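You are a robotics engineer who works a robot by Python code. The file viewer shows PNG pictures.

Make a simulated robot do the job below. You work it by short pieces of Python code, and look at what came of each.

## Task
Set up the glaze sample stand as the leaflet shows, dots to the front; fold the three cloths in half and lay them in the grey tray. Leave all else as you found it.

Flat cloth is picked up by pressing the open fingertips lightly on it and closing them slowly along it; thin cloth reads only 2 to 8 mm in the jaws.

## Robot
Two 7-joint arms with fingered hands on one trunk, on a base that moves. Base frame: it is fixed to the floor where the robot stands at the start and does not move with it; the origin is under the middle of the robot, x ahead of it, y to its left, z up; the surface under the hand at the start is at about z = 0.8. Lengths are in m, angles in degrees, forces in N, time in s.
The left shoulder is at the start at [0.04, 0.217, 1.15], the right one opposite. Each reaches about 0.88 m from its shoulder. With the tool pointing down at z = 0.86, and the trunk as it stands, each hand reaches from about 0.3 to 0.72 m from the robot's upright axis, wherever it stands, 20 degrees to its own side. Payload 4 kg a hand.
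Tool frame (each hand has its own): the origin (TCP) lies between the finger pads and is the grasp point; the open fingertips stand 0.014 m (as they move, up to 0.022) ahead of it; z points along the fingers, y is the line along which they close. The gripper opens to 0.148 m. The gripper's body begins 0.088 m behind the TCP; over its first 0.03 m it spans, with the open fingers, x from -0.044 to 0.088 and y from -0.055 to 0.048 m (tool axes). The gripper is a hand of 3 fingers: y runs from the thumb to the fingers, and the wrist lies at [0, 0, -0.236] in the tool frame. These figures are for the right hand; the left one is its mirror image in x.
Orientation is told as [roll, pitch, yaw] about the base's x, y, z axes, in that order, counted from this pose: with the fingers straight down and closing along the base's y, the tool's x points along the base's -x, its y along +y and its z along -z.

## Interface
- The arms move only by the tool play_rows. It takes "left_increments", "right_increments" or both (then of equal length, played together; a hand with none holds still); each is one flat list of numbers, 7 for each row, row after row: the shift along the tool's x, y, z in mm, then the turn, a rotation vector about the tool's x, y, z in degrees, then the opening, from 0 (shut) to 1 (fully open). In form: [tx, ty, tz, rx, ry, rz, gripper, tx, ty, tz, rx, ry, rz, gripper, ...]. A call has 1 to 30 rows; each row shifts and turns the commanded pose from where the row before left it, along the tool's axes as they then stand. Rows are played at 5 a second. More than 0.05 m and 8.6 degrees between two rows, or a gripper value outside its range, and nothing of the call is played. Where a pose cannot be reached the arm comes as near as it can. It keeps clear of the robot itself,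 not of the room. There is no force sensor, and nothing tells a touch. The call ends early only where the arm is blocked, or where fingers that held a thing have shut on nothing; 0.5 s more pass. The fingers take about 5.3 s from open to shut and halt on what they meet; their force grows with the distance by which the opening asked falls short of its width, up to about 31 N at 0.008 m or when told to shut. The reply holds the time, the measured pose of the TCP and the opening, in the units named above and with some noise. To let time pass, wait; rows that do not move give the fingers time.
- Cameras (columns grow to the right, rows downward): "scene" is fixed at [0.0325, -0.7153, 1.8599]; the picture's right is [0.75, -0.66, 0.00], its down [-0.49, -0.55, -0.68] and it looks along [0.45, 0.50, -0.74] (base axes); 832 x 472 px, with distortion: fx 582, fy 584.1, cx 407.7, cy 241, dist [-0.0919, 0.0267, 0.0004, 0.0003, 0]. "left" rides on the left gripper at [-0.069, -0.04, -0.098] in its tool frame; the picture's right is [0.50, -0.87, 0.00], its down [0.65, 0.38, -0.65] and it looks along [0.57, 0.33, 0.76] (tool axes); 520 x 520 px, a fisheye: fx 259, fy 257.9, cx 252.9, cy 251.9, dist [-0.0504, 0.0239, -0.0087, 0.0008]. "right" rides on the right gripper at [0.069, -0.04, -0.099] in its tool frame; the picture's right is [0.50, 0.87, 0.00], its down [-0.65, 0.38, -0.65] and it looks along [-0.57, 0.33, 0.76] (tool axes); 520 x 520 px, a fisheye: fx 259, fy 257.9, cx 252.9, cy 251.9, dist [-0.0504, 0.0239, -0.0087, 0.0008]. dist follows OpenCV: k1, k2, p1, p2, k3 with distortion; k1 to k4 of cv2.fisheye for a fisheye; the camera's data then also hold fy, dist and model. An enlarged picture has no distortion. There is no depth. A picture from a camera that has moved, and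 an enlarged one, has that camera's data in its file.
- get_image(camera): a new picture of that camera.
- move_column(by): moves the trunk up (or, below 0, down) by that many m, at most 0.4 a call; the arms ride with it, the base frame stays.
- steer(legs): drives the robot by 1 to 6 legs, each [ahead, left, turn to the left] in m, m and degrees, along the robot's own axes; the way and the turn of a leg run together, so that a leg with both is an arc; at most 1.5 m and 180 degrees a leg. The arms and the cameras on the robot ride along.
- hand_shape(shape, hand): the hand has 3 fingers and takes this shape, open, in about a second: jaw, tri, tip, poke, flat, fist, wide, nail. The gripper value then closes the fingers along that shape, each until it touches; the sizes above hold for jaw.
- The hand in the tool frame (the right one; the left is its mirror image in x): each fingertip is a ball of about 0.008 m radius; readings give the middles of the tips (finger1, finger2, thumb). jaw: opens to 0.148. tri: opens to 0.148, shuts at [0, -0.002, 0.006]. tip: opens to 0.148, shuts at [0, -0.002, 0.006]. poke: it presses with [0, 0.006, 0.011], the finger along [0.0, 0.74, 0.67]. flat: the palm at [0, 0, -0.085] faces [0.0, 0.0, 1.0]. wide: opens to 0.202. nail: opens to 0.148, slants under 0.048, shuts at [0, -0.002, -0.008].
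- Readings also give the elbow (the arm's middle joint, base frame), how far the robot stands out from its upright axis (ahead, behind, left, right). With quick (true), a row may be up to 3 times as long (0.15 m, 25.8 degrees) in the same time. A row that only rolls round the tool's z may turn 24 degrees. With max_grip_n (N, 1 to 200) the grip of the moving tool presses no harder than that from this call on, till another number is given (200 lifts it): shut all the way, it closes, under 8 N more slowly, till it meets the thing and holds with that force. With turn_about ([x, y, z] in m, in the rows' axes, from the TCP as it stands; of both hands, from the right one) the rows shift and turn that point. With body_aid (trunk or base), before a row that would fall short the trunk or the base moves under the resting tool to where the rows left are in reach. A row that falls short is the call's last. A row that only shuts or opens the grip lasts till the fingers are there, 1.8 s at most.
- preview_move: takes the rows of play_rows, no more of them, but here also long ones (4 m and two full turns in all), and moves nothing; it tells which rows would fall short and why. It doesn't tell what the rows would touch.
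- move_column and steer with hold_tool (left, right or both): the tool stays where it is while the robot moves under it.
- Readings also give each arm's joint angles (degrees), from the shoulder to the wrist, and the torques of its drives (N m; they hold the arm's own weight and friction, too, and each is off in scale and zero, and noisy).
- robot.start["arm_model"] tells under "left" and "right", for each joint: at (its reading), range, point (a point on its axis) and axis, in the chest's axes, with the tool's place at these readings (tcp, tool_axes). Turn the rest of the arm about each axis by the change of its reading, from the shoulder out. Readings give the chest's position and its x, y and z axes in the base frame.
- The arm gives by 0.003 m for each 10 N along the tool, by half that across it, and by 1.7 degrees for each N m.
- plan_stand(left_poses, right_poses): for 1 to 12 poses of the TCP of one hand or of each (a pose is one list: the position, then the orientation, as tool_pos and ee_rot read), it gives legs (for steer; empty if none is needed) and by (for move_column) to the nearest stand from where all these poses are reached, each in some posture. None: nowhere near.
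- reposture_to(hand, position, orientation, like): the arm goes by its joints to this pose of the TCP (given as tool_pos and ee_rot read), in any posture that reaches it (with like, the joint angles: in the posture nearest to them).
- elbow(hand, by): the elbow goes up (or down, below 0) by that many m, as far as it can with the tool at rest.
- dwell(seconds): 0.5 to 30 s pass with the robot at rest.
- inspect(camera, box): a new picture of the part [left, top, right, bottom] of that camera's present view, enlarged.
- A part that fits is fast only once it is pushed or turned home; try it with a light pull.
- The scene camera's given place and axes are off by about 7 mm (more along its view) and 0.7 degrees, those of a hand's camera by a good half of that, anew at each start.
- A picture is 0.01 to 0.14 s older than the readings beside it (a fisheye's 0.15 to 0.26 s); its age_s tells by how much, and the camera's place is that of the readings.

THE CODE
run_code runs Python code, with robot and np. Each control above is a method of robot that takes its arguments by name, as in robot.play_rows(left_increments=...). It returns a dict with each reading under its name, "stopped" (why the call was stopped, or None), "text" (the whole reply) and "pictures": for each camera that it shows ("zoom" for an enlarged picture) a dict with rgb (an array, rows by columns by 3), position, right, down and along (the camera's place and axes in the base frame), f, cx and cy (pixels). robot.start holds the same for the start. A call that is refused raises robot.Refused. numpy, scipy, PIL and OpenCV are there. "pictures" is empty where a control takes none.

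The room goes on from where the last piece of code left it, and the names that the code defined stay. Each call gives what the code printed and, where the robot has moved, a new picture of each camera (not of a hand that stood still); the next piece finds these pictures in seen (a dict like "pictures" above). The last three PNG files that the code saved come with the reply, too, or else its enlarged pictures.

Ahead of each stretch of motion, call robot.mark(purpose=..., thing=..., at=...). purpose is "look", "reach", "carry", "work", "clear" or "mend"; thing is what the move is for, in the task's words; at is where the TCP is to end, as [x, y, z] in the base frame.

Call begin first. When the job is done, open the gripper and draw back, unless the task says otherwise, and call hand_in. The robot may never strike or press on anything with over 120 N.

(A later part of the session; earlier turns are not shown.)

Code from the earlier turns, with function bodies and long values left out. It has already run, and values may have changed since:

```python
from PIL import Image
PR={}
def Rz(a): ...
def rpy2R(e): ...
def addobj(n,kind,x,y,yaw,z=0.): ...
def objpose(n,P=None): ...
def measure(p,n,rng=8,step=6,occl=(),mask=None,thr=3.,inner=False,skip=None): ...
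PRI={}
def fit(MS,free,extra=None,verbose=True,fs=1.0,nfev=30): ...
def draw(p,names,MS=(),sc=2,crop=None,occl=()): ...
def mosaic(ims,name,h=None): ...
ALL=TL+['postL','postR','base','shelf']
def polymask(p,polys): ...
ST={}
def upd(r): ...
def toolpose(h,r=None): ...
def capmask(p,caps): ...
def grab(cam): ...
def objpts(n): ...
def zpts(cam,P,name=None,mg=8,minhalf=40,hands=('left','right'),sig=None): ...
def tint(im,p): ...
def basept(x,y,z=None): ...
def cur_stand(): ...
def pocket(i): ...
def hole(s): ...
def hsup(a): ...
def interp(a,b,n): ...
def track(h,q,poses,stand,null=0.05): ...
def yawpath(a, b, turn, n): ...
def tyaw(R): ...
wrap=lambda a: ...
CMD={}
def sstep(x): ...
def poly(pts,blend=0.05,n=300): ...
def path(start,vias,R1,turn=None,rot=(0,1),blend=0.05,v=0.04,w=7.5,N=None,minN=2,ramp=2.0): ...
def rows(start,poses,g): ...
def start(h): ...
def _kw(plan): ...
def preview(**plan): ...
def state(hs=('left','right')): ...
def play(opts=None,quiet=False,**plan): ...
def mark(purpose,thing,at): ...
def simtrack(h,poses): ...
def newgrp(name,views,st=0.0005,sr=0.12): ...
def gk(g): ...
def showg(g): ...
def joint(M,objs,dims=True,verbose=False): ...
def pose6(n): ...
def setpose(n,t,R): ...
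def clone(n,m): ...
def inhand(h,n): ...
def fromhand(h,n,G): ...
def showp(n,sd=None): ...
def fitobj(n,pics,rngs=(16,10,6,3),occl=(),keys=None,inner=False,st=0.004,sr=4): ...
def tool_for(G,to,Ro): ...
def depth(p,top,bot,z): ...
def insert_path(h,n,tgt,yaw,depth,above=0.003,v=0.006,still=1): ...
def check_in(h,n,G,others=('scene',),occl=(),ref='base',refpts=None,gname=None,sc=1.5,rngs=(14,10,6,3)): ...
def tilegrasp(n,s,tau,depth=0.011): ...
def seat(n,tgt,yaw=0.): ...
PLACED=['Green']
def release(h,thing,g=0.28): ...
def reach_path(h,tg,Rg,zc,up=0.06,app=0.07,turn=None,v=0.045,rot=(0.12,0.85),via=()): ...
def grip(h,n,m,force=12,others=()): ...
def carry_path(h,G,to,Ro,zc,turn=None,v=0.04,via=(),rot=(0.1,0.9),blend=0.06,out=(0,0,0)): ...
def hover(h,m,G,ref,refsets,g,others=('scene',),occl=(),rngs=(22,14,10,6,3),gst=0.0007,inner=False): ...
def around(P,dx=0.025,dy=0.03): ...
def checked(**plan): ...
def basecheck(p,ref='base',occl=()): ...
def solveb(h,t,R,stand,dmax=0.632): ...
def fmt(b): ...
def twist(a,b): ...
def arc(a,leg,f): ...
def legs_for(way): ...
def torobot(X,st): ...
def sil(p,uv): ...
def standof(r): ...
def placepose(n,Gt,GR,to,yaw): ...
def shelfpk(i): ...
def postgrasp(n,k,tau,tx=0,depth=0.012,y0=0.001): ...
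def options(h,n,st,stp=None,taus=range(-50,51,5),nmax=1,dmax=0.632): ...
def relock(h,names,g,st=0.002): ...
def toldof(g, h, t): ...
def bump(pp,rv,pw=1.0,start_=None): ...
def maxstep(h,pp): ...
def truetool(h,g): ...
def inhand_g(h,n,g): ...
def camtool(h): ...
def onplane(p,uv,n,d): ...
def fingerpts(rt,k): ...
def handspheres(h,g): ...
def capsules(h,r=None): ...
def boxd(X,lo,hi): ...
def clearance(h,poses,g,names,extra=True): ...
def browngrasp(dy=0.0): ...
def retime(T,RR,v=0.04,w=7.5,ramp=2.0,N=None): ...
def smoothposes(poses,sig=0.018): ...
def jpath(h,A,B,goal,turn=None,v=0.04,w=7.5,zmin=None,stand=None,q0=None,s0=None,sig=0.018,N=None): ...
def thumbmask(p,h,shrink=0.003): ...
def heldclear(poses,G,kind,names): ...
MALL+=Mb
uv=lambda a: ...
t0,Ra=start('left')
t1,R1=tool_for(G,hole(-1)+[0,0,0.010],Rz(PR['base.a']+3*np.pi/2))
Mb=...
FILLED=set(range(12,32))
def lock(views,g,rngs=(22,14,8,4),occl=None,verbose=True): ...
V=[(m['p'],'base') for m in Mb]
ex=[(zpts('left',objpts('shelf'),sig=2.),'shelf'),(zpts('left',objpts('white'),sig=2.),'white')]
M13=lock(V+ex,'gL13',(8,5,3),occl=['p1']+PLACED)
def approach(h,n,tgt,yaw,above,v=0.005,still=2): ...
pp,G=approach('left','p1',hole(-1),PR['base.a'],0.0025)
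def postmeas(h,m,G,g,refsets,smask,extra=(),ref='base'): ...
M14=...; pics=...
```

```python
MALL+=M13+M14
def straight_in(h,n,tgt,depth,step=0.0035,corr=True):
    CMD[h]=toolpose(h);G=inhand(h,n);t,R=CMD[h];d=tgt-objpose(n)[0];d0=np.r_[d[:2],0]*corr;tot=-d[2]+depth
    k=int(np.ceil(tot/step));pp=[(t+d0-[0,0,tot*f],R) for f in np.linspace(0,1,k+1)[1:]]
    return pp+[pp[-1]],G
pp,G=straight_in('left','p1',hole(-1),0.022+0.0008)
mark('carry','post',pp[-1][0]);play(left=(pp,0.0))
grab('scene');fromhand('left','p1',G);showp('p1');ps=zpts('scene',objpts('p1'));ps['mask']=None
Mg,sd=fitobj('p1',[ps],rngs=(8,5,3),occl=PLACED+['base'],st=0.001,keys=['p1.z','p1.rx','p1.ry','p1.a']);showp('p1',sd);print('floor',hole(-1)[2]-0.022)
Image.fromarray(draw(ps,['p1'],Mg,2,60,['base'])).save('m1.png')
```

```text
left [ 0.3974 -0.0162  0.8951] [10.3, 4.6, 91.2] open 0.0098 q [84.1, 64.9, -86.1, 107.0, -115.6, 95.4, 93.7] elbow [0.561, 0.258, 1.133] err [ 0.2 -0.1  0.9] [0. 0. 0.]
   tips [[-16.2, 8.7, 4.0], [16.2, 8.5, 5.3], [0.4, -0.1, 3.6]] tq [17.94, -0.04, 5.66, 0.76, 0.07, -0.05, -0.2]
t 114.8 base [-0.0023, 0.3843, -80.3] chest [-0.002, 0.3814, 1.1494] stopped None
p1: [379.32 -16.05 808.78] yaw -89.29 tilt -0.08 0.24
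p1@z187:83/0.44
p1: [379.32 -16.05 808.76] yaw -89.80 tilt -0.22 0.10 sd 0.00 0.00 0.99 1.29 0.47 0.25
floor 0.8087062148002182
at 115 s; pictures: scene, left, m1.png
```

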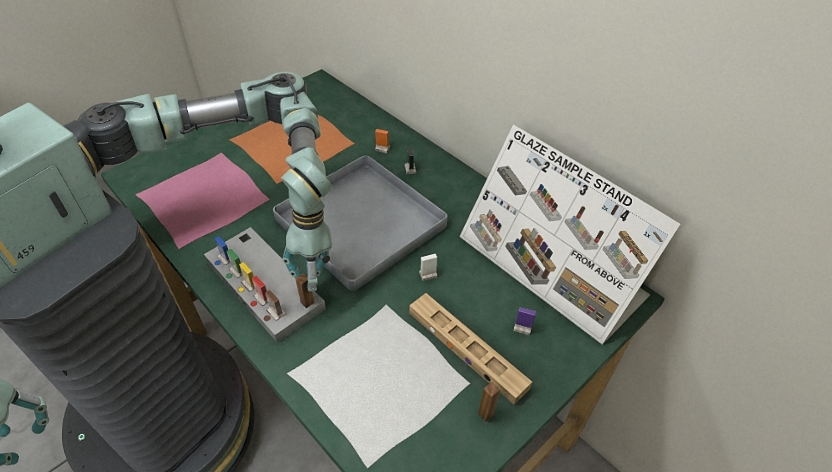

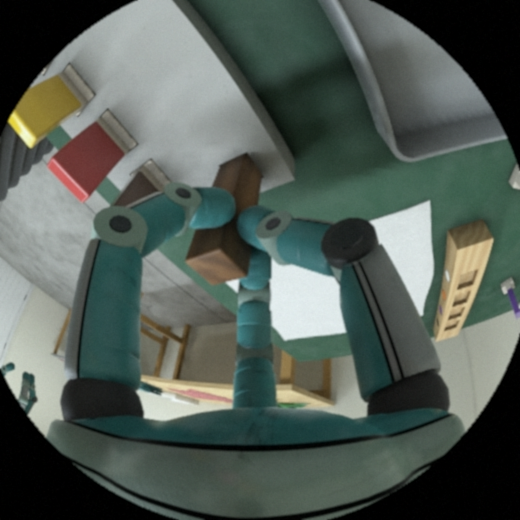

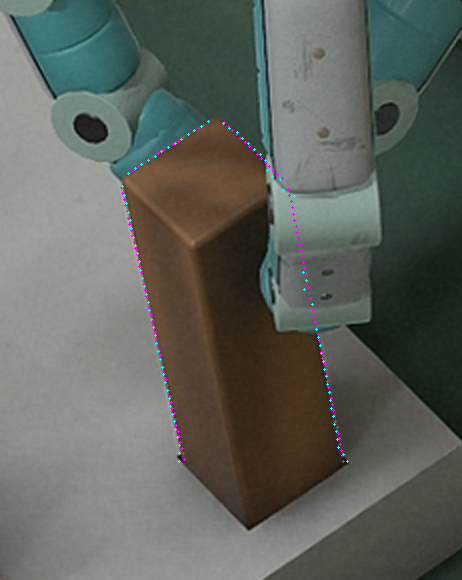

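```python
addobj('PostA','post',0,0,0);seat('PostA',hole(-1)-[0,0,0.022]);PLACED.append('PostA');ALL.remove('postL')
st=cur_stand();Q=Rz(np.radians(st[2]));park=np.array([st[0],st[1],0])+Q@[0.48,0.42,1.04];Rp=Q@rpy2R([0,0,86])
t0,Ra=start('left')
pp=path((t0,Ra),[t0-Ra[:,2]*0.03+[0,0,0.045],park],Rp,rot=(0.25,1),blend=0.05,v=0.04)
print(clearance('left',pp,0.28,PLACED));checked(left=(pp,0.28))
release('left','post',0.28);mark('clear','post',park);play(left=(pp,0.28))
for stB in[(-0.008,0.0,0,0),(-0.008,0.04,0,0),(-0.025,0.0,15,0)]:
    print(stB)
    for o in options('right','postR',stB,taus=[0])[:16]+options('right','white',stB,nmax=2)+options('right','purple',stB,nmax=2): print(o)
```

```text
sim left: margin 38 selfclear 0.211 err 0.0000 q [ 119.   61. -109.   90. -116.  118.  -16.]
preview 15 rows: every row is in reach
left fingertips at the last pose, as now bent (base frame): [[0.508, -0.004, 1.036], [0.476, -0.008, 1.035], [0.493, -0.015, 1.036]]
left [ 0.4931 -0.0154  1.0399] [0.2, 0.1, 5.6] open 0.0427 q [116.3, 61.9, -104.6, 91.0, -119.7, 122.0, -17.8] elbow [0.552, 0.257, 1.231] err [ 0.5 -0.2 -0.1] [ 0.19  0.12 -0.19]
   tips [[-25.5, 14.8, 6.2], [24.3, 13.9, 6.1], [-0.2, -28.7, 6.0]] tq [20.79, -5.86, 6.38, -0.99, 0.19, -0.01, -0.17]
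t 119.8 base [-0.0023, 0.3842, -80.3] chest [-0.0016, 0.381, 1.1494] stopped None
(-0.008, 0.0, 0, 0)
   white s1 tau0 yaw-25->-90 pick 0.069 d0.63 [88, 5, -103, 36, -113, 100, 114] place 0.017 d0.55 [106, -16, -99, 74, -98, 99, -122]
   white s1 tau0 yaw-25->90 pick 0.069 d0.63 [88, 5, -103, 36, -113, 100, 114] place 0.018 d0.53 [106, -16, -96, 83, -108, 99, 67]
   white s-1 tau0 yaw155->90 pick 0.092 d0.61 [88, 14, -100, 50, -110, 93, -58] place 0.018 d0.53 [106, -16, -96, 83, -108, 99, 67]
   white s-1 tau0 yaw155->-90 pick 0.092 d0.61 [88, 14, -100, 50, -110, 93, -58] place 0.017 d0.55 [106, -16, -99, 74, -98, 99, -122]
   white s-1 tau-5 yaw155->90 pick 0.083 d0.63 [87, 10, -100, 39, -108, 98, -68] place 0.026 d0.51 [104, -12, -94, 87, -109, 95, 71]
   purple s-1 tau15 yaw119->91 pick 0.096 d0.63 [88, 27, -104, 40, -118, 85, -37] place 0.033 d0.49 [110, -10, -102, 93, -106, 109, 62]
   purple s-1 tau15 yaw119->-89 pick 0.096 d0.63 [88, 27, -104, 40, -118, 85, -37] place 0.084 d0.44 [101, 11, -93, 106, -102, 84, -111]
   purple s-1 tau20 yaw120->91 pick 0.098 d0.61 [89, 28, -108, 47, -122, 83, -29] place 0.024 d0.51 [112, -14, -105, 89, -105, 112, 59]
   purple s-1 tau20 yaw120->-89 pick 0.098 d0.61 [89, 28, -108, 47, -122, 83, -29] place 0.089 d0.43 [98, 14, -91, 108, -104, 81, -110]
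(-0.008, 0.04, 0, 0)
   postR s0 tau0 yaw-94->0 pick 0.023 d0.53 [78, 65, -76, 82, -132, 113, 163] place 0.015 d0.54 [90, -17, -93, 77, -122, 106, 151]
   postR s0 tau0 yaw-94->90 pick 0.023 d0.53 [78, 65, -76, 82, -132, 113, 163] place 0.013 d0.54 [95, -18, -99, 77, -112, 97, 64]
   postR s0 tau0 yaw-94->-180 pick 0.023 d0.53 [78, 65, -76, 82, -132, 113, 163] place 0.012 d0.54 [96, -18, -100, 77, -110, 95, -25]
   postR s1 tau0 yaw-4->0 pick 0.110 d0.53 [92, 66, -98, 82, -120, 102, 78] place 0.015 d0.54 [90, -17, -93, 77, -122, 106, 151]
   postR s1 tau0 yaw-4->90 pick 0.110 d0.53 [92, 66, -98, 82, -120, 102, 78] place 0.013 d0.54 [95, -18, -99, 77, -112, 97, 64]
   postR s1 tau0 yaw-4->-180 pick 0.110 d0.53 [92, 66, -98, 82, -120, 102, 78] place 0.012 d0.54 [96, -18, -100, 77, -110, 95, -25]
   postR s2 tau0 yaw86->90 pick 0.107 d0.53 [91, 65, -96, 82, -121, 103, -12] place 0.013 d0.54 [95, -18, -99, 77, -112, 97, 64]
   postR s2 tau0 yaw86->180 pick 0.107 d0.53 [91, 65, -96, 82, -121, 103, -12] place 0.012 d0.54 [96, -18, -100, 77, -110, 95, -25]
   postR s2 tau0 yaw86->-0 pick 0.107 d0.53 [91, 65, -96, 82, -121, 103, -12] place 0.015 d0.54 [90, -17, -93, 77, -122, 106, 151]
   postR s3 tau0 yaw176->180 pick 0.113 d0.53 [94, 65, -100, 82, -119, 101, -101] place 0.012 d0.54 [96, -18, -100, 77, -110, 95, -25]
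   postR s3 tau0 yaw176->-0 pick 0.113 d0.53 [94, 65, -100, 82, -119, 101, -101] place 0.015 d0.54 [90, -17, -93, 77, -122, 106, 151]
   postR s3 tau0 yaw176->90 pick 0.113 d0.53 [94, 65, -100, 82, -119, 101, -101] place 0.013 d0.54 [95, -18, -99, 77, -112, 97, 64]
   white s1 tau0 yaw-25->-90 pick 0.083 d0.63 [88, 10, -103, 40, -114, 100, 114] place 0.033 d0.52 [106, -10, -99, 84, -99, 97, -119]
   white s1 tau0 yaw-25->90 pick 0.083 d0.63 [88, 10, -103, 40, -114, 100, 114] place 0.034 d0.50 [105, -9, -96, 92, -108, 99, 69]
   white s-1 tau0 yaw155->90 pick 0.104 d0.61 [88, 18, -100, 52, -111, 93, -60] place 0.034 d0.50 [105, -9, -96, 92, -108, 99, 69]
   white s-1 tau0 yaw155->-90 pick 0.104 d0.61 [88, 18, -100, 52, -111, 93, -60] place 0.033 d0.52 [106, -10, -99, 84, -99, 97, -119]
   white s-1 tau-5 yaw155->90 pick 0.095 d0.62 [87, 15, -100, 41, -108, 98, -70] place 0.042 d0.48 [103, -6, -93, 96, -110, 95, 73]
   white s-1 tau-5 yaw155->-90 pick 0.095 d0.62 [87, 15, -100, 41, -108, 98, -70] place 0.024 d0.54 [108, -13, -101, 79, -98, 102, -123]
   purple s-1 tau20 yaw120->91 pick 0.102 d0.62 [88, 30, -106, 43, -121, 82, -35] place 0.039 d0.48 [112, -7, -105, 97, -106, 111, 61]
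   purple s-1 tau20 yaw120->-89 pick 0.102 d0.62 [88, 30, -106, 43, -121, 82, -35] place 0.078 d0.41 [97, 20, -90, 113, -104, 82, -112]
   purple s-1 tau25 yaw120->91 pick 0.093 d0.61 [89, 31, -110, 50, -126, 80, -27] place 0.030 d0.49 [113, -11, -108, 93, -105, 114, 58]
   purple s-1 tau25 yaw120->-89 pick 0.093 d0.61 [89, 31, -110, 50, -126, 80, -27] place 0.073 d0.40 [94, 23, -88, 115, -105, 79, -111]
(-0.025, 0.0, 15, 0)
   postR s1 tau0 yaw-4->0 pick 0.098 d0.48 [77, 86, -80, 95, -125, 106, 84] place 0.039 d0.54 [90, -6, -92, 79, -124, 107, 156]
   postR s1 tau0 yaw-4->90 pick 0.098 d0.48 [77, 86, -80, 95, -125, 106, 84] place 0.041 d0.54 [95, -7, -100, 79, -112, 97, 70]
   postR s1 tau0 yaw-4->-180 pick 0.098 d0.48 [77, 86, -80, 95, -125, 106, 84] place 0.040 d0.54 [96, -7, -101, 79, -110, 95, -19]
   postR s1 tau0 yaw-4->-90 pick 0.098 d0.48 [77, 86, -80, 95, -125, 106, 84] place 0.039 d0.54 [98, -7, -103, 79, -107, 93, -108]
   postR s2 tau0 yaw86->90 pick 0.096 d0.49 [71, 85, -74, 94, -126, 107, -6] place 0.041 d0.54 [95, -7, -100, 79, -112, 97, 70]
   postR s2 tau0 yaw86->180 pick 0.096 d0.49 [71, 85, -74, 94, -126, 107, -6] place 0.040 d0.54 [96, -7, -101, 79, -110, 95, -19]
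   postR s2 tau0 yaw86->-90 pick 0.096 d0.49 [71, 85, -74, 94, -126, 107, -6] place 0.039 d0.54 [98, -7, -103, 79, -107, 93, -108]
   postR s2 tau0 yaw86->-0 pick 0.096 d0.49 [71, 85, -74, 94, -126, 107, -6] place 0.039 d0.54 [90, -6, -92, 79, -124, 107, 156]
   postR s3 tau0 yaw176->180 pick 0.099 d0.48 [79, 85, -81, 95, -125, 106, -96] place 0.040 d0.54 [96, -7, -101, 79, -110, 95, -19]
   postR s3 tau0 yaw176->-90 pick 0.099 d0.48 [79, 85, -81, 95, -125, 106, -96] place 0.039 d0.54 [98, -7, -103, 79, -107, 93, -108]
   postR s3 tau0 yaw176->-0 pick 0.099 d0.48 [79, 85, -81, 95, -125, 106, -96] place 0.039 d0.54 [90, -6, -92, 79, -124, 107, 156]
   postR s3 tau0 yaw176->90 pick 0.099 d0.48 [79, 85, -81, 95, -125, 106, -96] place 0.041 d0.54 [95, -7, -100, 79, -112, 97, 70]
   white s1 tau0 yaw-25->-90 pick 0.112 d0.59 [89, 31, -100, 59, -117, 100, 127] place 0.061 d0.51 [105, 1, -100, 87, -100, 97, -113]
   white s1 tau0 yaw-25->90 pick 0.112 d0.59 [89, 31, -100, 59, -117, 100, 127] place 0.060 d0.49 [104, 1, -97, 93, -110, 101, 75]
   white s-1 tau0 yaw155->90 pick 0.120 d0.57 [88, 38, -99, 67, -114, 92, -48] place 0.060 d0.49 [104, 1, -97, 93, -110, 101, 75]
   white s-1 tau0 yaw155->-90 pick 0.120 d0.57 [88, 38, -99, 67, -114, 92, -48] place 0.061 d0.51 [105, 1, -100, 87, -100, 97, -113]
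   white s1 tau-5 yaw-24->-90 pick 0.115 d0.61 [88, 28, -101, 50, -113, 103, 119] place 0.070 d0.50 [104, 5, -98, 91, -101, 93, -109]
   white s1 tau-5 yaw-24->90 pick 0.115 d0.61 [88, 28, -101, 50, -113, 103, 119] place 0.051 d0.51 [106, -3, -100, 89, -108, 104, 71]
   white s-1 tau-5 yaw155->90 pick 0.123 d0.59 [87, 36, -98, 60, -110, 96, -56] place 0.068 d0.47 [103, 4, -95, 98, -112, 97, 79]
   white s-1 tau-5 yaw155->-90 pick 0.123 d0.59 [87, 36, -98, 60, -110, 96, -56] place 0.052 d0.53 [107, -2, -103, 82, -99, 102, -117]
   purple s-1 tau5 yaw119->90 pick 0.108 d0.62 [86, 49, -98, 45, -115, 91, -44] place 0.086 d0.43 [106, 14, -99, 110, -111, 104, 76]
   purple s-1 tau5 yaw119->-90 pick 0.108 d0.62 [86, 49, -98, 45, -115, 91, -44] place 0.086 d0.43 [104, 21, -97, 110, -104, 93, -107]
   purple s-1 tau10 yaw119->91 pick 0.112 d0.60 [87, 51, -100, 53, -119, 89, -36] place 0.083 d0.44 [108, 10, -102, 106, -109, 107, 74]
   purple s-1 tau10 yaw119->-89 pick 0.112 d0.60 [87, 51, -100, 53, -119, 89, -36] place 0.079 d0.41 [102, 25, -95, 113, -105, 90, -105]
at 120 s; pictures: scene, left
```

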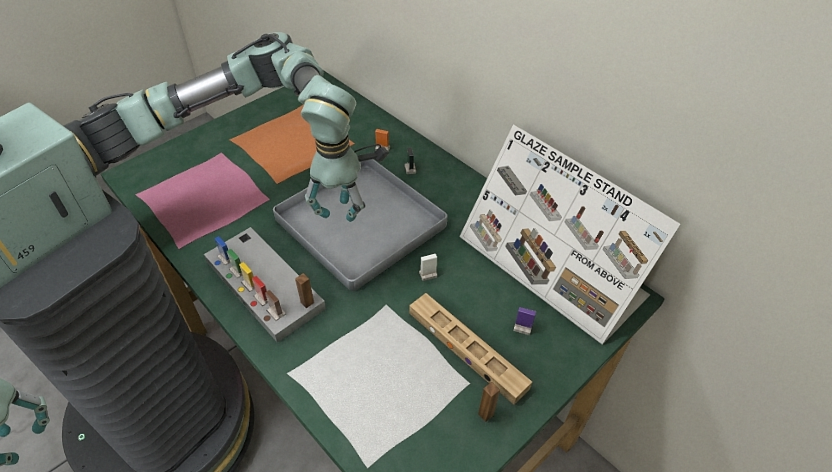

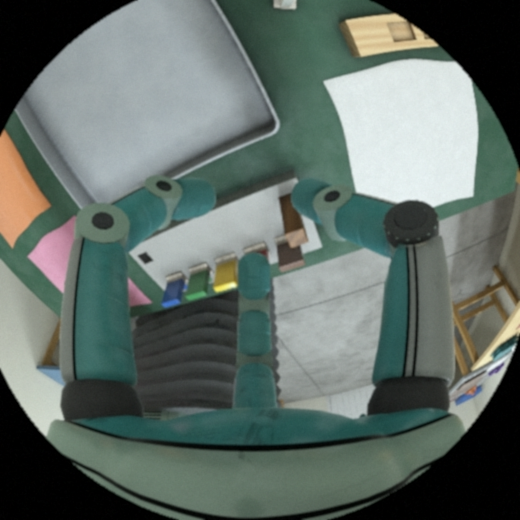

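```python
L=legs_for([cur_stand()[:3],(-0.062,0.22,-40),(-0.01,0.07,0)])
mark('reach','post',objpose('postR')[0]+[0,0,0.092])
r=upd(robot.steer(legs=L));CMD.clear();print(r['stopped'],cur_stand());state()
```

```text
leg [0.1166, -0.1372, 40.2118] gap [np.float64(0.041), np.float64(0.045), np.float64(0.048), np.float64(0.05), np.float64(0.051), np.float64(0.051), np.float64(0.05), np.float64(0.048), np.float64(0.046)]
leg [0.1022, -0.1257, 40.0] gap [np.float64(0.046), np.float64(0.043), np.float64(0.039), np.float64(0.035), np.float64(0.03), np.float64(0.024), np.float64(0.018), np.float64(0.012), np.float64(0.005)]
None (np.float64(-0.004799999974500001), np.float64(0.07730050999999745), np.float64(-0.005729577932209639), np.float64(0.00019999999999997797))
left [0.4751 0.4976 1.0396] [0.2, 0.1, 85.8] open 0.0427 q [116.3, 61.9, -104.7, 91.0, -119.7, 122.0, -17.8] elbow [0.216, 0.602, 1.231]
   tips [[-25.5, 14.8, 6.2], [24.3, 13.9, 6.1], [-0.2, -28.7, 6.0]] tq [19.71, -5.51, 6.36, -1.23, 0.05, -0.04, -0.1]
right [ 0.4049 -0.1638  1.0304] [0.2, 0.1, 45.0] open 0.0448 q [105.9, 52.0, -87.2, 119.3, -115.8, 121.7, 71.9] elbow [0.274, -0.409, 1.22]
   tips [[26.5, 14.4, 6.6], [-26.1, 14.6, 6.2], [-0.1, -30.8, 5.6]] tq [11.86, -3.59, 4.59, -2.22, 0.15, 0.4, 0.04]
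t 124.3 base [-0.0075, 0.0754, 0.1] chest [0.0003, 0.0773, 1.1494] stopped None
at 124 s; pictures: scene, right, left
```

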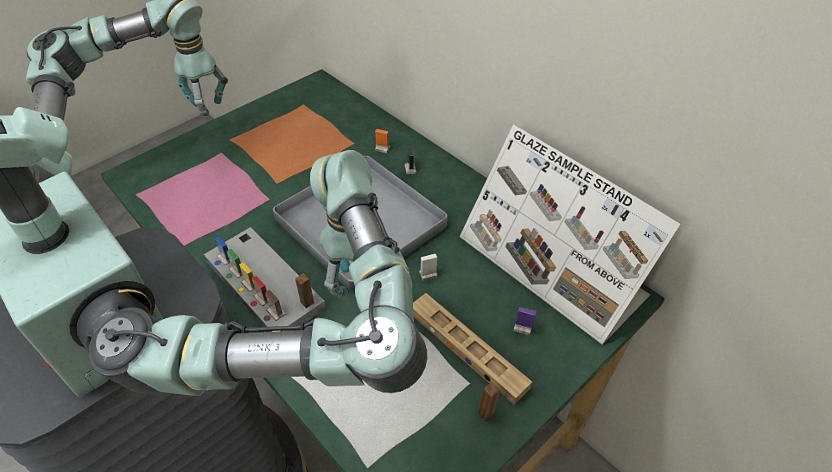

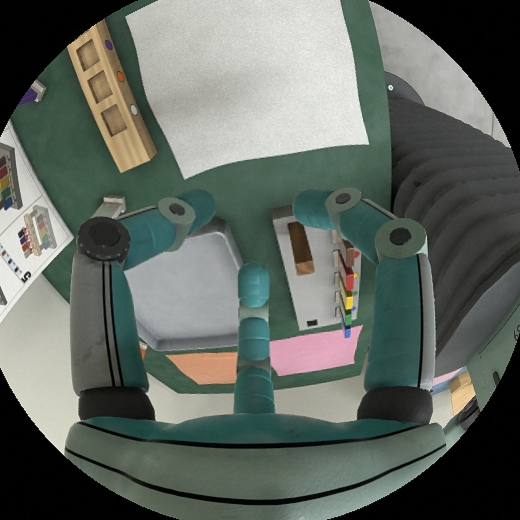

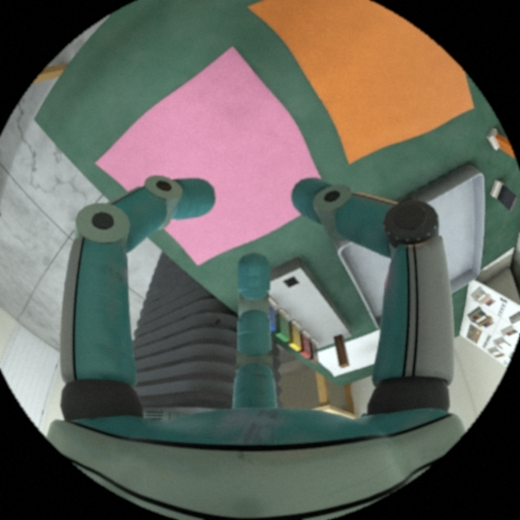

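```python
tg,Rg=postgrasp('postR',2,0,y0=0.003,depth=0.013);pre=tg+[0,0,0.04]
pp=path(start('right'),[pre+[0,0.01,0.05],pre],Rg,rot=(0,0.9),v=0.04);pp+=[pp[-1]]*2
print(clearance('right',pp+[(tg,Rg)],0.3,['postR','shelf']+PLACED));checked(right=(pp,0.3))
mark('reach','post',tg);play(right=(pp,0.3))
grab('right');t,R=objpose('shelf')
NV=[(zpts('right',objpts('postR'),sig=2.),'postR'),(zpts('right',t+np.array([[a,b,c] for a in(-.026,.026) for b in(-0.15,-0.05) for c in(0,0.03)])@R.T,sig=2),'shelf')]
newgrp('gR15',NV,0.002,0.2);M15=lock(NV,'gR15',(30,20,12,6,3));showg('gR15');MALL+=M15
mosaic([draw(p,[n],M15,1,40,ALL) for p,n in NV],'m1.png')
```

```text
{'postR': 7}
sim right: margin 26 selfclear 0.201 err 0.0000 q [ 102.   66. -106.   75. -117.  105.  -21.]
preview 13 rows: every row is in reach
right fingertips at the last pose, as now bent (base frame): [[0.471, -0.473, 0.927], [0.474, -0.421, 0.927], [0.518, -0.45, 0.927]]
right [ 0.4876 -0.4487  0.9327] [-0.3, -0.2, 86.4] open 0.0448 q [102.1, 66.9, -104.4, 76.9, -118.1, 105.9, -20.6] elbow [0.203, -0.465, 1.179] err [-0.1 -0.7 -0.1] [ 0.18 -0.31  0.01]
   tips [[26.5, 14.4, 6.6], [-26.1, 14.6, 6.2], [-0.1, -30.8, 5.6]] tq [12.26, -4.37, 5.23, -0.61, 0.07, 0.42, 0.12]
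t 127.2 base [-0.0075, 0.0754, 0.1] chest [-0.0, 0.0764, 1.1494] stopped None
postR@z189:194/0.19 shelf@z190:178/0.15
gR15 [ 0.25 -0.43 -0.12] [0.05 0.1  0.08]
at 127 s; pictures: scene, right, m1.png
```

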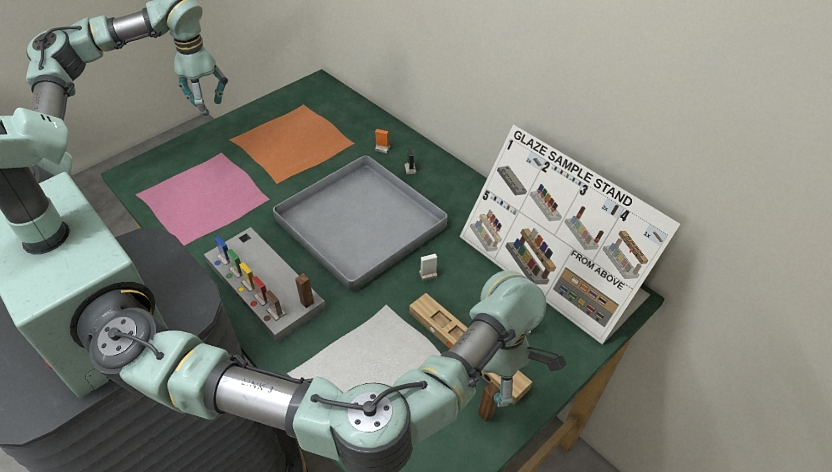

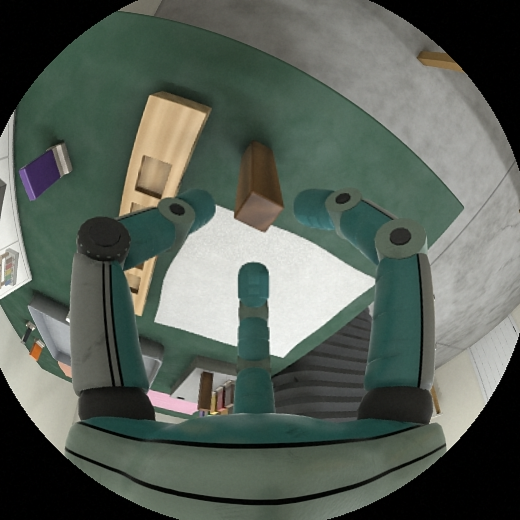

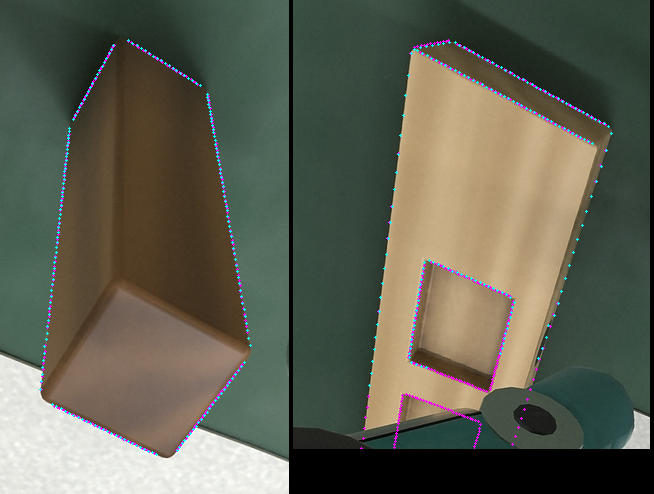

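```python
tt=toldof('gR15','right',tg);CMD['right']=toolpose('right')
pp=path(start('right'),[tt],Rg,v=0.014,ramp=1.5);play(right=(pp,0.3),quiet=True)
CMD['right']=toolpose('right');play(dict(max_grip_n=15),right=([start('right')],0.088))
for c in('right','scene'): grab(c)
clone('postR','q1');pg=zpts('right',objpts('q1'),sig=2.,mg=14);ps=zpts('scene',objpts('q1'));pg['grp']='gR15'
pg['mask']=thumbmask(pg,'right',0.001)|capmask(pg,[(a,b,r-0.002) for a,b,r in capsules('right')[:3]]);ps['mask']=capmask(ps,[(a,b,r-0.002) for a,b,r in capsules('right')])
Mg,sd=fitobj('q1',[pg,ps],rngs=(24,16,10,6,3));showp('postR');showp('q1',sd)
def tipsin(h,n,g):
    to,Ro=objpose(n);tt_,RR_=truetool(h,g);print('tips in',n,(((tt_+np.array(ST[h+'_fingertips'])@RR_.T)-to)@Ro*1000).round(1).tolist())
tipsin('right','q1','gR15')
mosaic([tint(draw(pg,['q1'],Mg,1.4),pg),draw(ps,['q1'],Mg,sc=2,crop=50)],'m1.png')
```

```text
right [ 0.4877 -0.4481  0.8922] [0.1, 0.2, 86.4] open 0.0241 q [96.3, 66.7, -103.4, 76.8, -116.8, 99.9, -17.5] elbow [0.207, -0.464, 1.162] err [ 0.1  0.  -0.2] [0. 0. 0.]
   tips [[16.8, 6.8, 5.3], [-16.1, 6.9, 4.6], [-0.3, -14.8, 3.9]] tq [12.62, -2.68, 4.2, -1.32, 0.11, 0.38, 0.07]
t 130.2 base [-0.0075, 0.0754, 0.1] chest [-0.0, 0.0763, 1.1494] stopped None
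q1@z193:163/0.21 q1@z194:60/0.25
postR: [ 484.7  -447.78  801.07] yaw -3.61 tilt 0.00 0.00
q1: [ 487.01 -447.45  802.89] yaw -3.70 tilt -0.00 -0.65 sd 0.14 0.13 0.25 0.78 0.16 0.15
tips in q1 [[-5.1, -17.8, 84.2], [-5.3, 15.1, 84.8], [16.5, -0.6, 85.2]]
at 130 s; pictures: scene, right, m1.png
```

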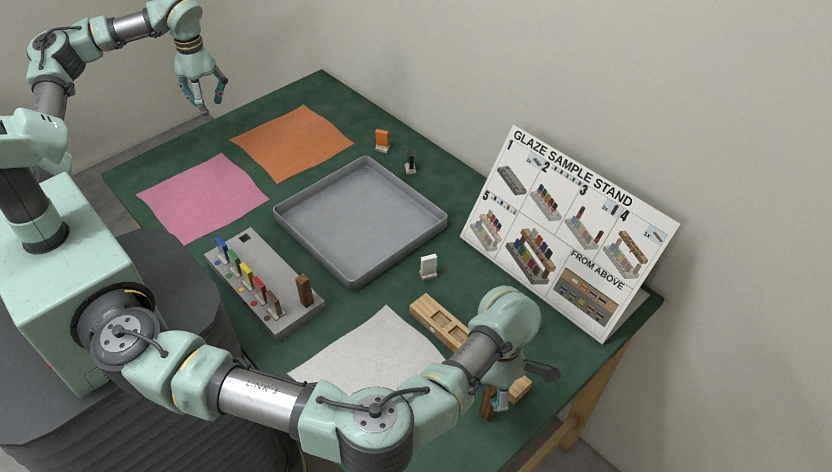

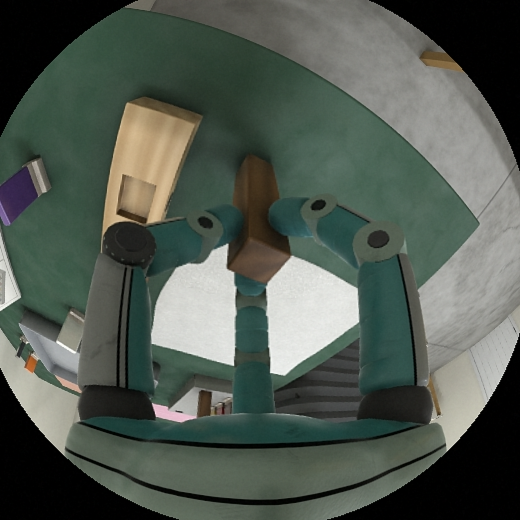

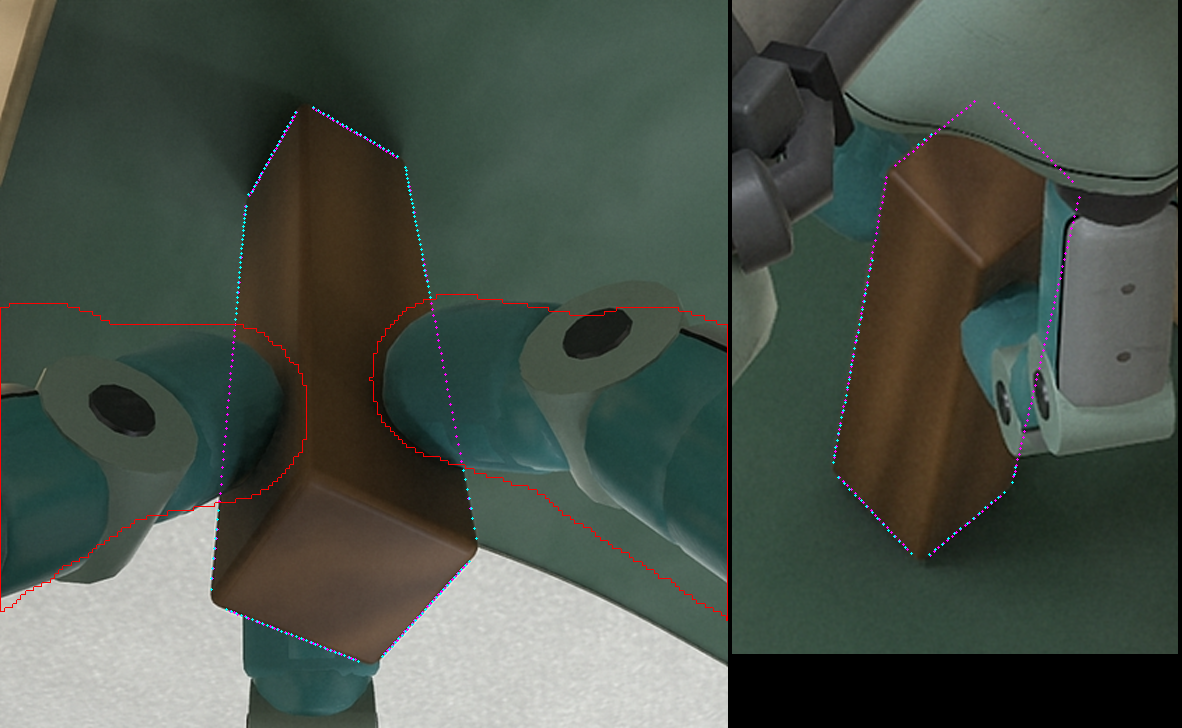

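```python
ALL.remove('postR');G=inhand_g('right','q1','gR15')
pp=carry_path('right',G,hole(1)+[0,0,0.008],Rz(PR['base.a']),0.975,via=[[0.47,0.04,0.975]],blend=np.array([0.06,0.15,0.04]))
print(len(pp),clearance('right',pp,0.12,['base']+PLACED),heldclear(pp,G,'post',['white','shelf']+PLACED));checked(right=(pp,0.088))
mark('carry','post',pp[-1][0]);play(right=(pp,0.088))
M16,pics=postmeas('right','q1',G,'gR16',[around(hole(1),0.035,0.03),around(basept(0.04,0.03),0.03,0.05)],lambda p:capmask(p,[(a,b,r-0.002) for a,b,r in capsules('right')]))
print('hole',hole(1)*1000)
```

```text
25 {} {}
sim right: margin 11 selfclear 0.089 err 0.0000 q [ 101.  -12. -100.   85. -106.   95.   67.]
preview 25 rows: every row is in reach
right fingertips at the last pose, as now bent (base frame): [[0.374, 0.224, 0.925], [0.374, 0.256, 0.925], [0.396, 0.24, 0.925]]
right [0.3816 0.2399 0.9301] [1.2, 0.1, 90.2] open 0.0238 q [93.4, -10.8, -90.4, 86.8, -120.2, 108.0, 62.8] elbow [0.388, -0.042, 1.171] err [0.5 0.7 2.1] [0.09 0.34 0.06]
   tips [[16.8, 8.0, 4.9], [-16.1, 7.6, 4.1], [-0.3, -14.2, 3.8]] tq [16.07, -0.86, 5.26, -1.31, 0.12, 0.43, 0.04]
t 136.2 base [-0.0075, 0.0754, 0.1] chest [0.0005, 0.0796, 1.1494] stopped None
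base@z198:75/0.10 base@z199:52/0.21 base@z197:65/0.12
gR16 [ 0.07  0.18 -0.56] [-0.02  0.01 -0.05]
q1@z197:172/0.13
q1: [380.3  240.49 840.66] yaw -0.12 tilt -0.20 -0.76
p2@z200:63/0.39
p2: [380.34 240.37 840.58] yaw -0.34 tilt -0.51 -0.70
q1@z197:172/0.14 q1@z200:62/0.38
q1: [380.32 240.46 840.69] yaw -0.12 tilt -0.20 -0.75 sd 0.13 0.18 0.24 0.73 0.17 0.13
hole [379.338  240.1536 830.7062]
at 136 s; pictures: scene, right, m1.png
```

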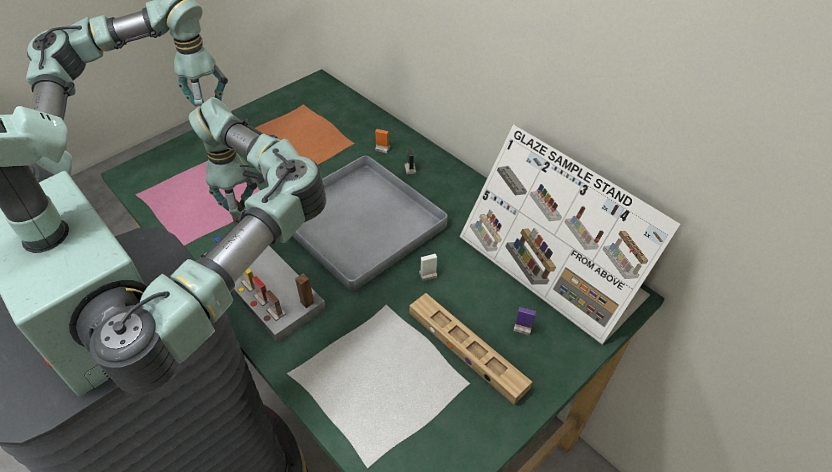

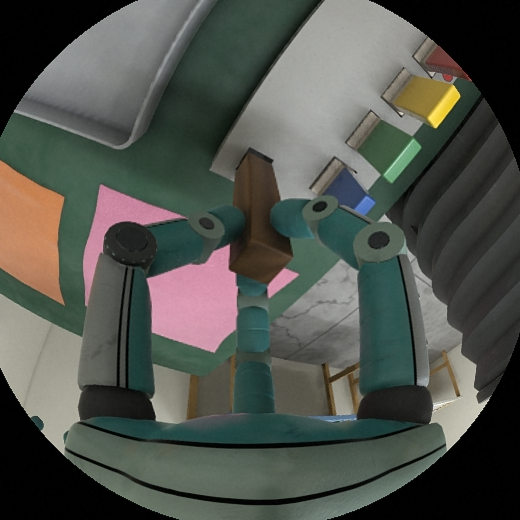

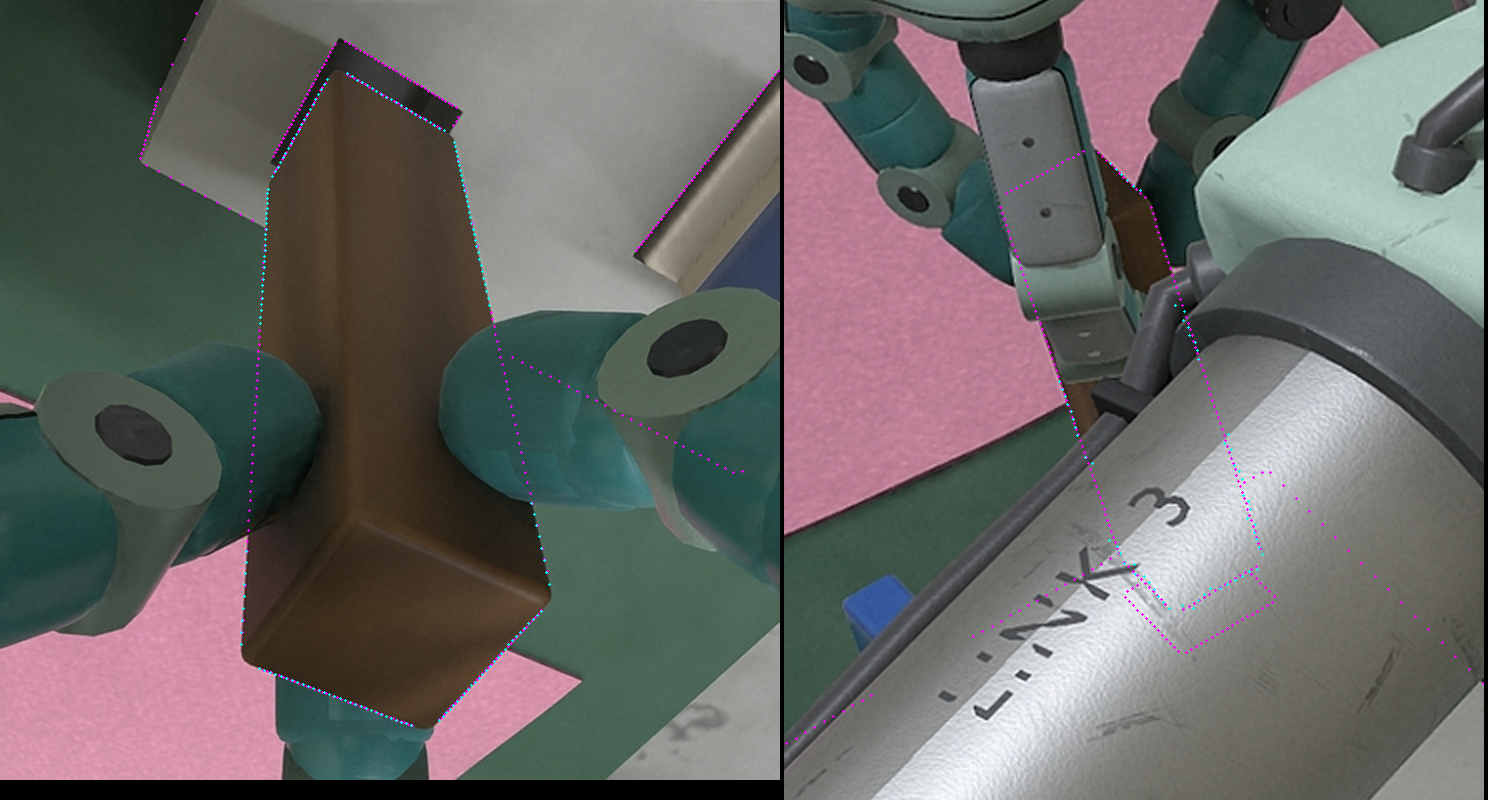

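```python
grab('left');pl_=zpts('left',objpts('q1'),sig=2.);V=[(dict(pl_),'base'),(zpts('left',objpts('base'),sig=2.),'base')]
newgrp('gL16',V+[(pl_,'q1')],0.002);lock(V,'gL16',(12,8,5,3),occl=['q1']+PLACED);showg('gL16')
pl_['mask']=capmask(pl_,[(a,b,r-0.002) for a,b,r in capsules('right')+capsules('left')])
Mg,sd=fitobj('q1',[pics[0],pl_],rngs=(6,4,3),occl=PLACED);showp('q1',sd);print('hole',hole(1)*1000)
Image.fromarray(draw(pl_,['q1','base'],Mg,1.6,None,['q1']+PLACED)).save('m1.png')
```

```text
base@z202:120/0.16 base@z203:203/0.17
gL16 [ 0.37  0.25 -0.04] [-0.01  0.02 -0.04]
q1@z197:172/0.12 q1@z202:128/0.22
q1: [380.28 240.53 840.58] yaw -0.32 tilt -0.21 -0.76 sd 0.12 0.16 0.19 0.70 0.17 0.12
hole [379.338  240.1536 830.7062]
at 136 s; pictures: m1.png
```

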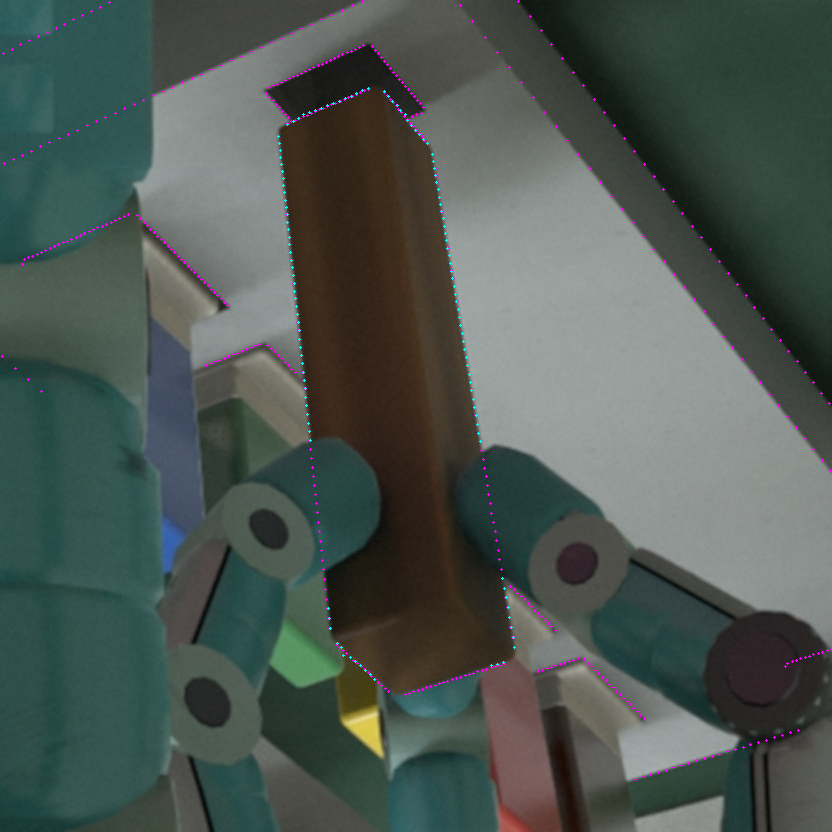

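```python
MALL+=M16
pp,G=approach('right','q1',hole(1),PR['base.a'],0.0025,still=1)
mark('carry','post',pp[-1][0]-[0,0,0.025]);play(right=(pp,0.088),quiet=True)
def twohand(h,m,G,g,refsets,osets,occl=(),rngs=(6,4,3),ref='base'):
    o='left' if h=='right' else 'right'
    for c in (h,o): grab(c)
    fromhand(h,m,G);pa=zpts(h,objpts(m),sig=2.);V=[(zpts(h,P,sig=2.),ref) for P in refsets]+[(dict(pa),ref)]
    oc=[x for x in [m]+PLACED if x!=ref]
    newgrp(g,V+[(pa,m)],0.002);M=lock(V,g,(12,8,5,3),occl=oc);showg(g)
    pb=zpts(o,objpts(m),sig=2.);V=[(dict(pb),ref)]+[(zpts(o,P,sig=2.),ref) for P in osets];newgrp(g+'o',V+[(pb,m)],0.002);lock(V,g+'o',(12,8,5,3),occl=oc);showg(g+'o')
    cp=capsules(h);pa['mask']=thumbmask(pa,h,0.001)|capmask(pa,[(a,b,r-0.002) for a,b,r in cp[:3]]);pb['mask']=capmask(pb,[(a,b,r-0.002) for a,b,r in capsules('right')+capsules('left')])
    Mg,sd=fitobj(m,[pa,pb],rngs=rngs,occl=PLACED);showp(m,sd)
    mosaic([draw(p,[m,ref],Mg,1.4,None,PLACED+[m]) for p in(pa,pb)],'m1.png');return M,[pa,pb]
M17,pics=twohand('right','q1',G,'gR17',[around(hole(1),0.035,0.03),around(basept(0.04,0.03),0.03,0.05)],[objpts('base')])
e=(objpose('q1')[0]-hole(1))*1000;print('off',e)
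if np.abs(e[:2]).max()<0.7:
    pp,G=straight_in('right','q1',hole(1),0.022+0.0008);play(right=(pp,0.088))
    grab('left');fromhand('right','q1',G);showp('q1');p=zpts('left',objpts('q1'),sig=2.);p['grp']='gR17o';p['mask']=capmask(p,[(a,b,r-0.002) for a,b,r in capsules('right')+capsules('left')])
    Mg,sd=fitobj('q1',[p],rngs=(8,5,3),occl=PLACED+['base'],st=0.002,keys=['q1.z','q1.rx','q1.ry','q1.a']);showp('q1',sd)
    Image.fromarray(draw(p,['q1'],Mg,1.3,None,['base'])).save('m2.png')
```

```text
correction [-0.94 -0.37 -9.87] [0.21 0.76 0.28]
base@z207:67/0.09 base@z208:46/0.14 base@z206:55/0.08
gR17 [0.17 0.11 0.44] [-0.02  0.01 -0.06]
base@z209:123/0.13 base@z210:199/0.07
gR17o [-0.09 -0.18 -0.13] [ 0.01  0.01 -0.02]
q1@z206:168/0.10 q1@z209:126/0.17
q1: [378.64 240.56 833.36] yaw -0.08 tilt 0.07 0.42 sd 0.12 0.17 0.19 0.69 0.17 0.12
off [-0.6938  0.4063  2.6497]
right [0.3827 0.2389 0.898 ] [1.6, -0.2, 90.1] open 0.0234 q [88.3, -10.5, -91.5, 86.6, -124.3, 106.9, 62.9] elbow [0.389, -0.044, 1.143] err [ 0.3 -0.2  1.5] [-0.   0.  -0.1]
   tips [[16.4, 9.6, 4.0], [-15.7, 9.4, 4.4], [-0.3, -13.7, 5.3]] tq [14.71, -2.04, 3.2, -0.97, 0.05, 0.51, -0.04]
t 139.5 base [-0.0075, 0.0754, 0.1] chest [0.0001, 0.0795, 1.1538] stopped None
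q1: [379.65 239.97 809.46] yaw -0.18 tilt 0.07 0.42
q1@z212:78/0.37
q1: [379.65 239.97 809.35] yaw -0.56 tilt -0.23 0.16 sd 0.00 0.00 1.69 1.46 1.51 0.64
at 140 s; pictures: scene, right, m1.png, m2.png
```

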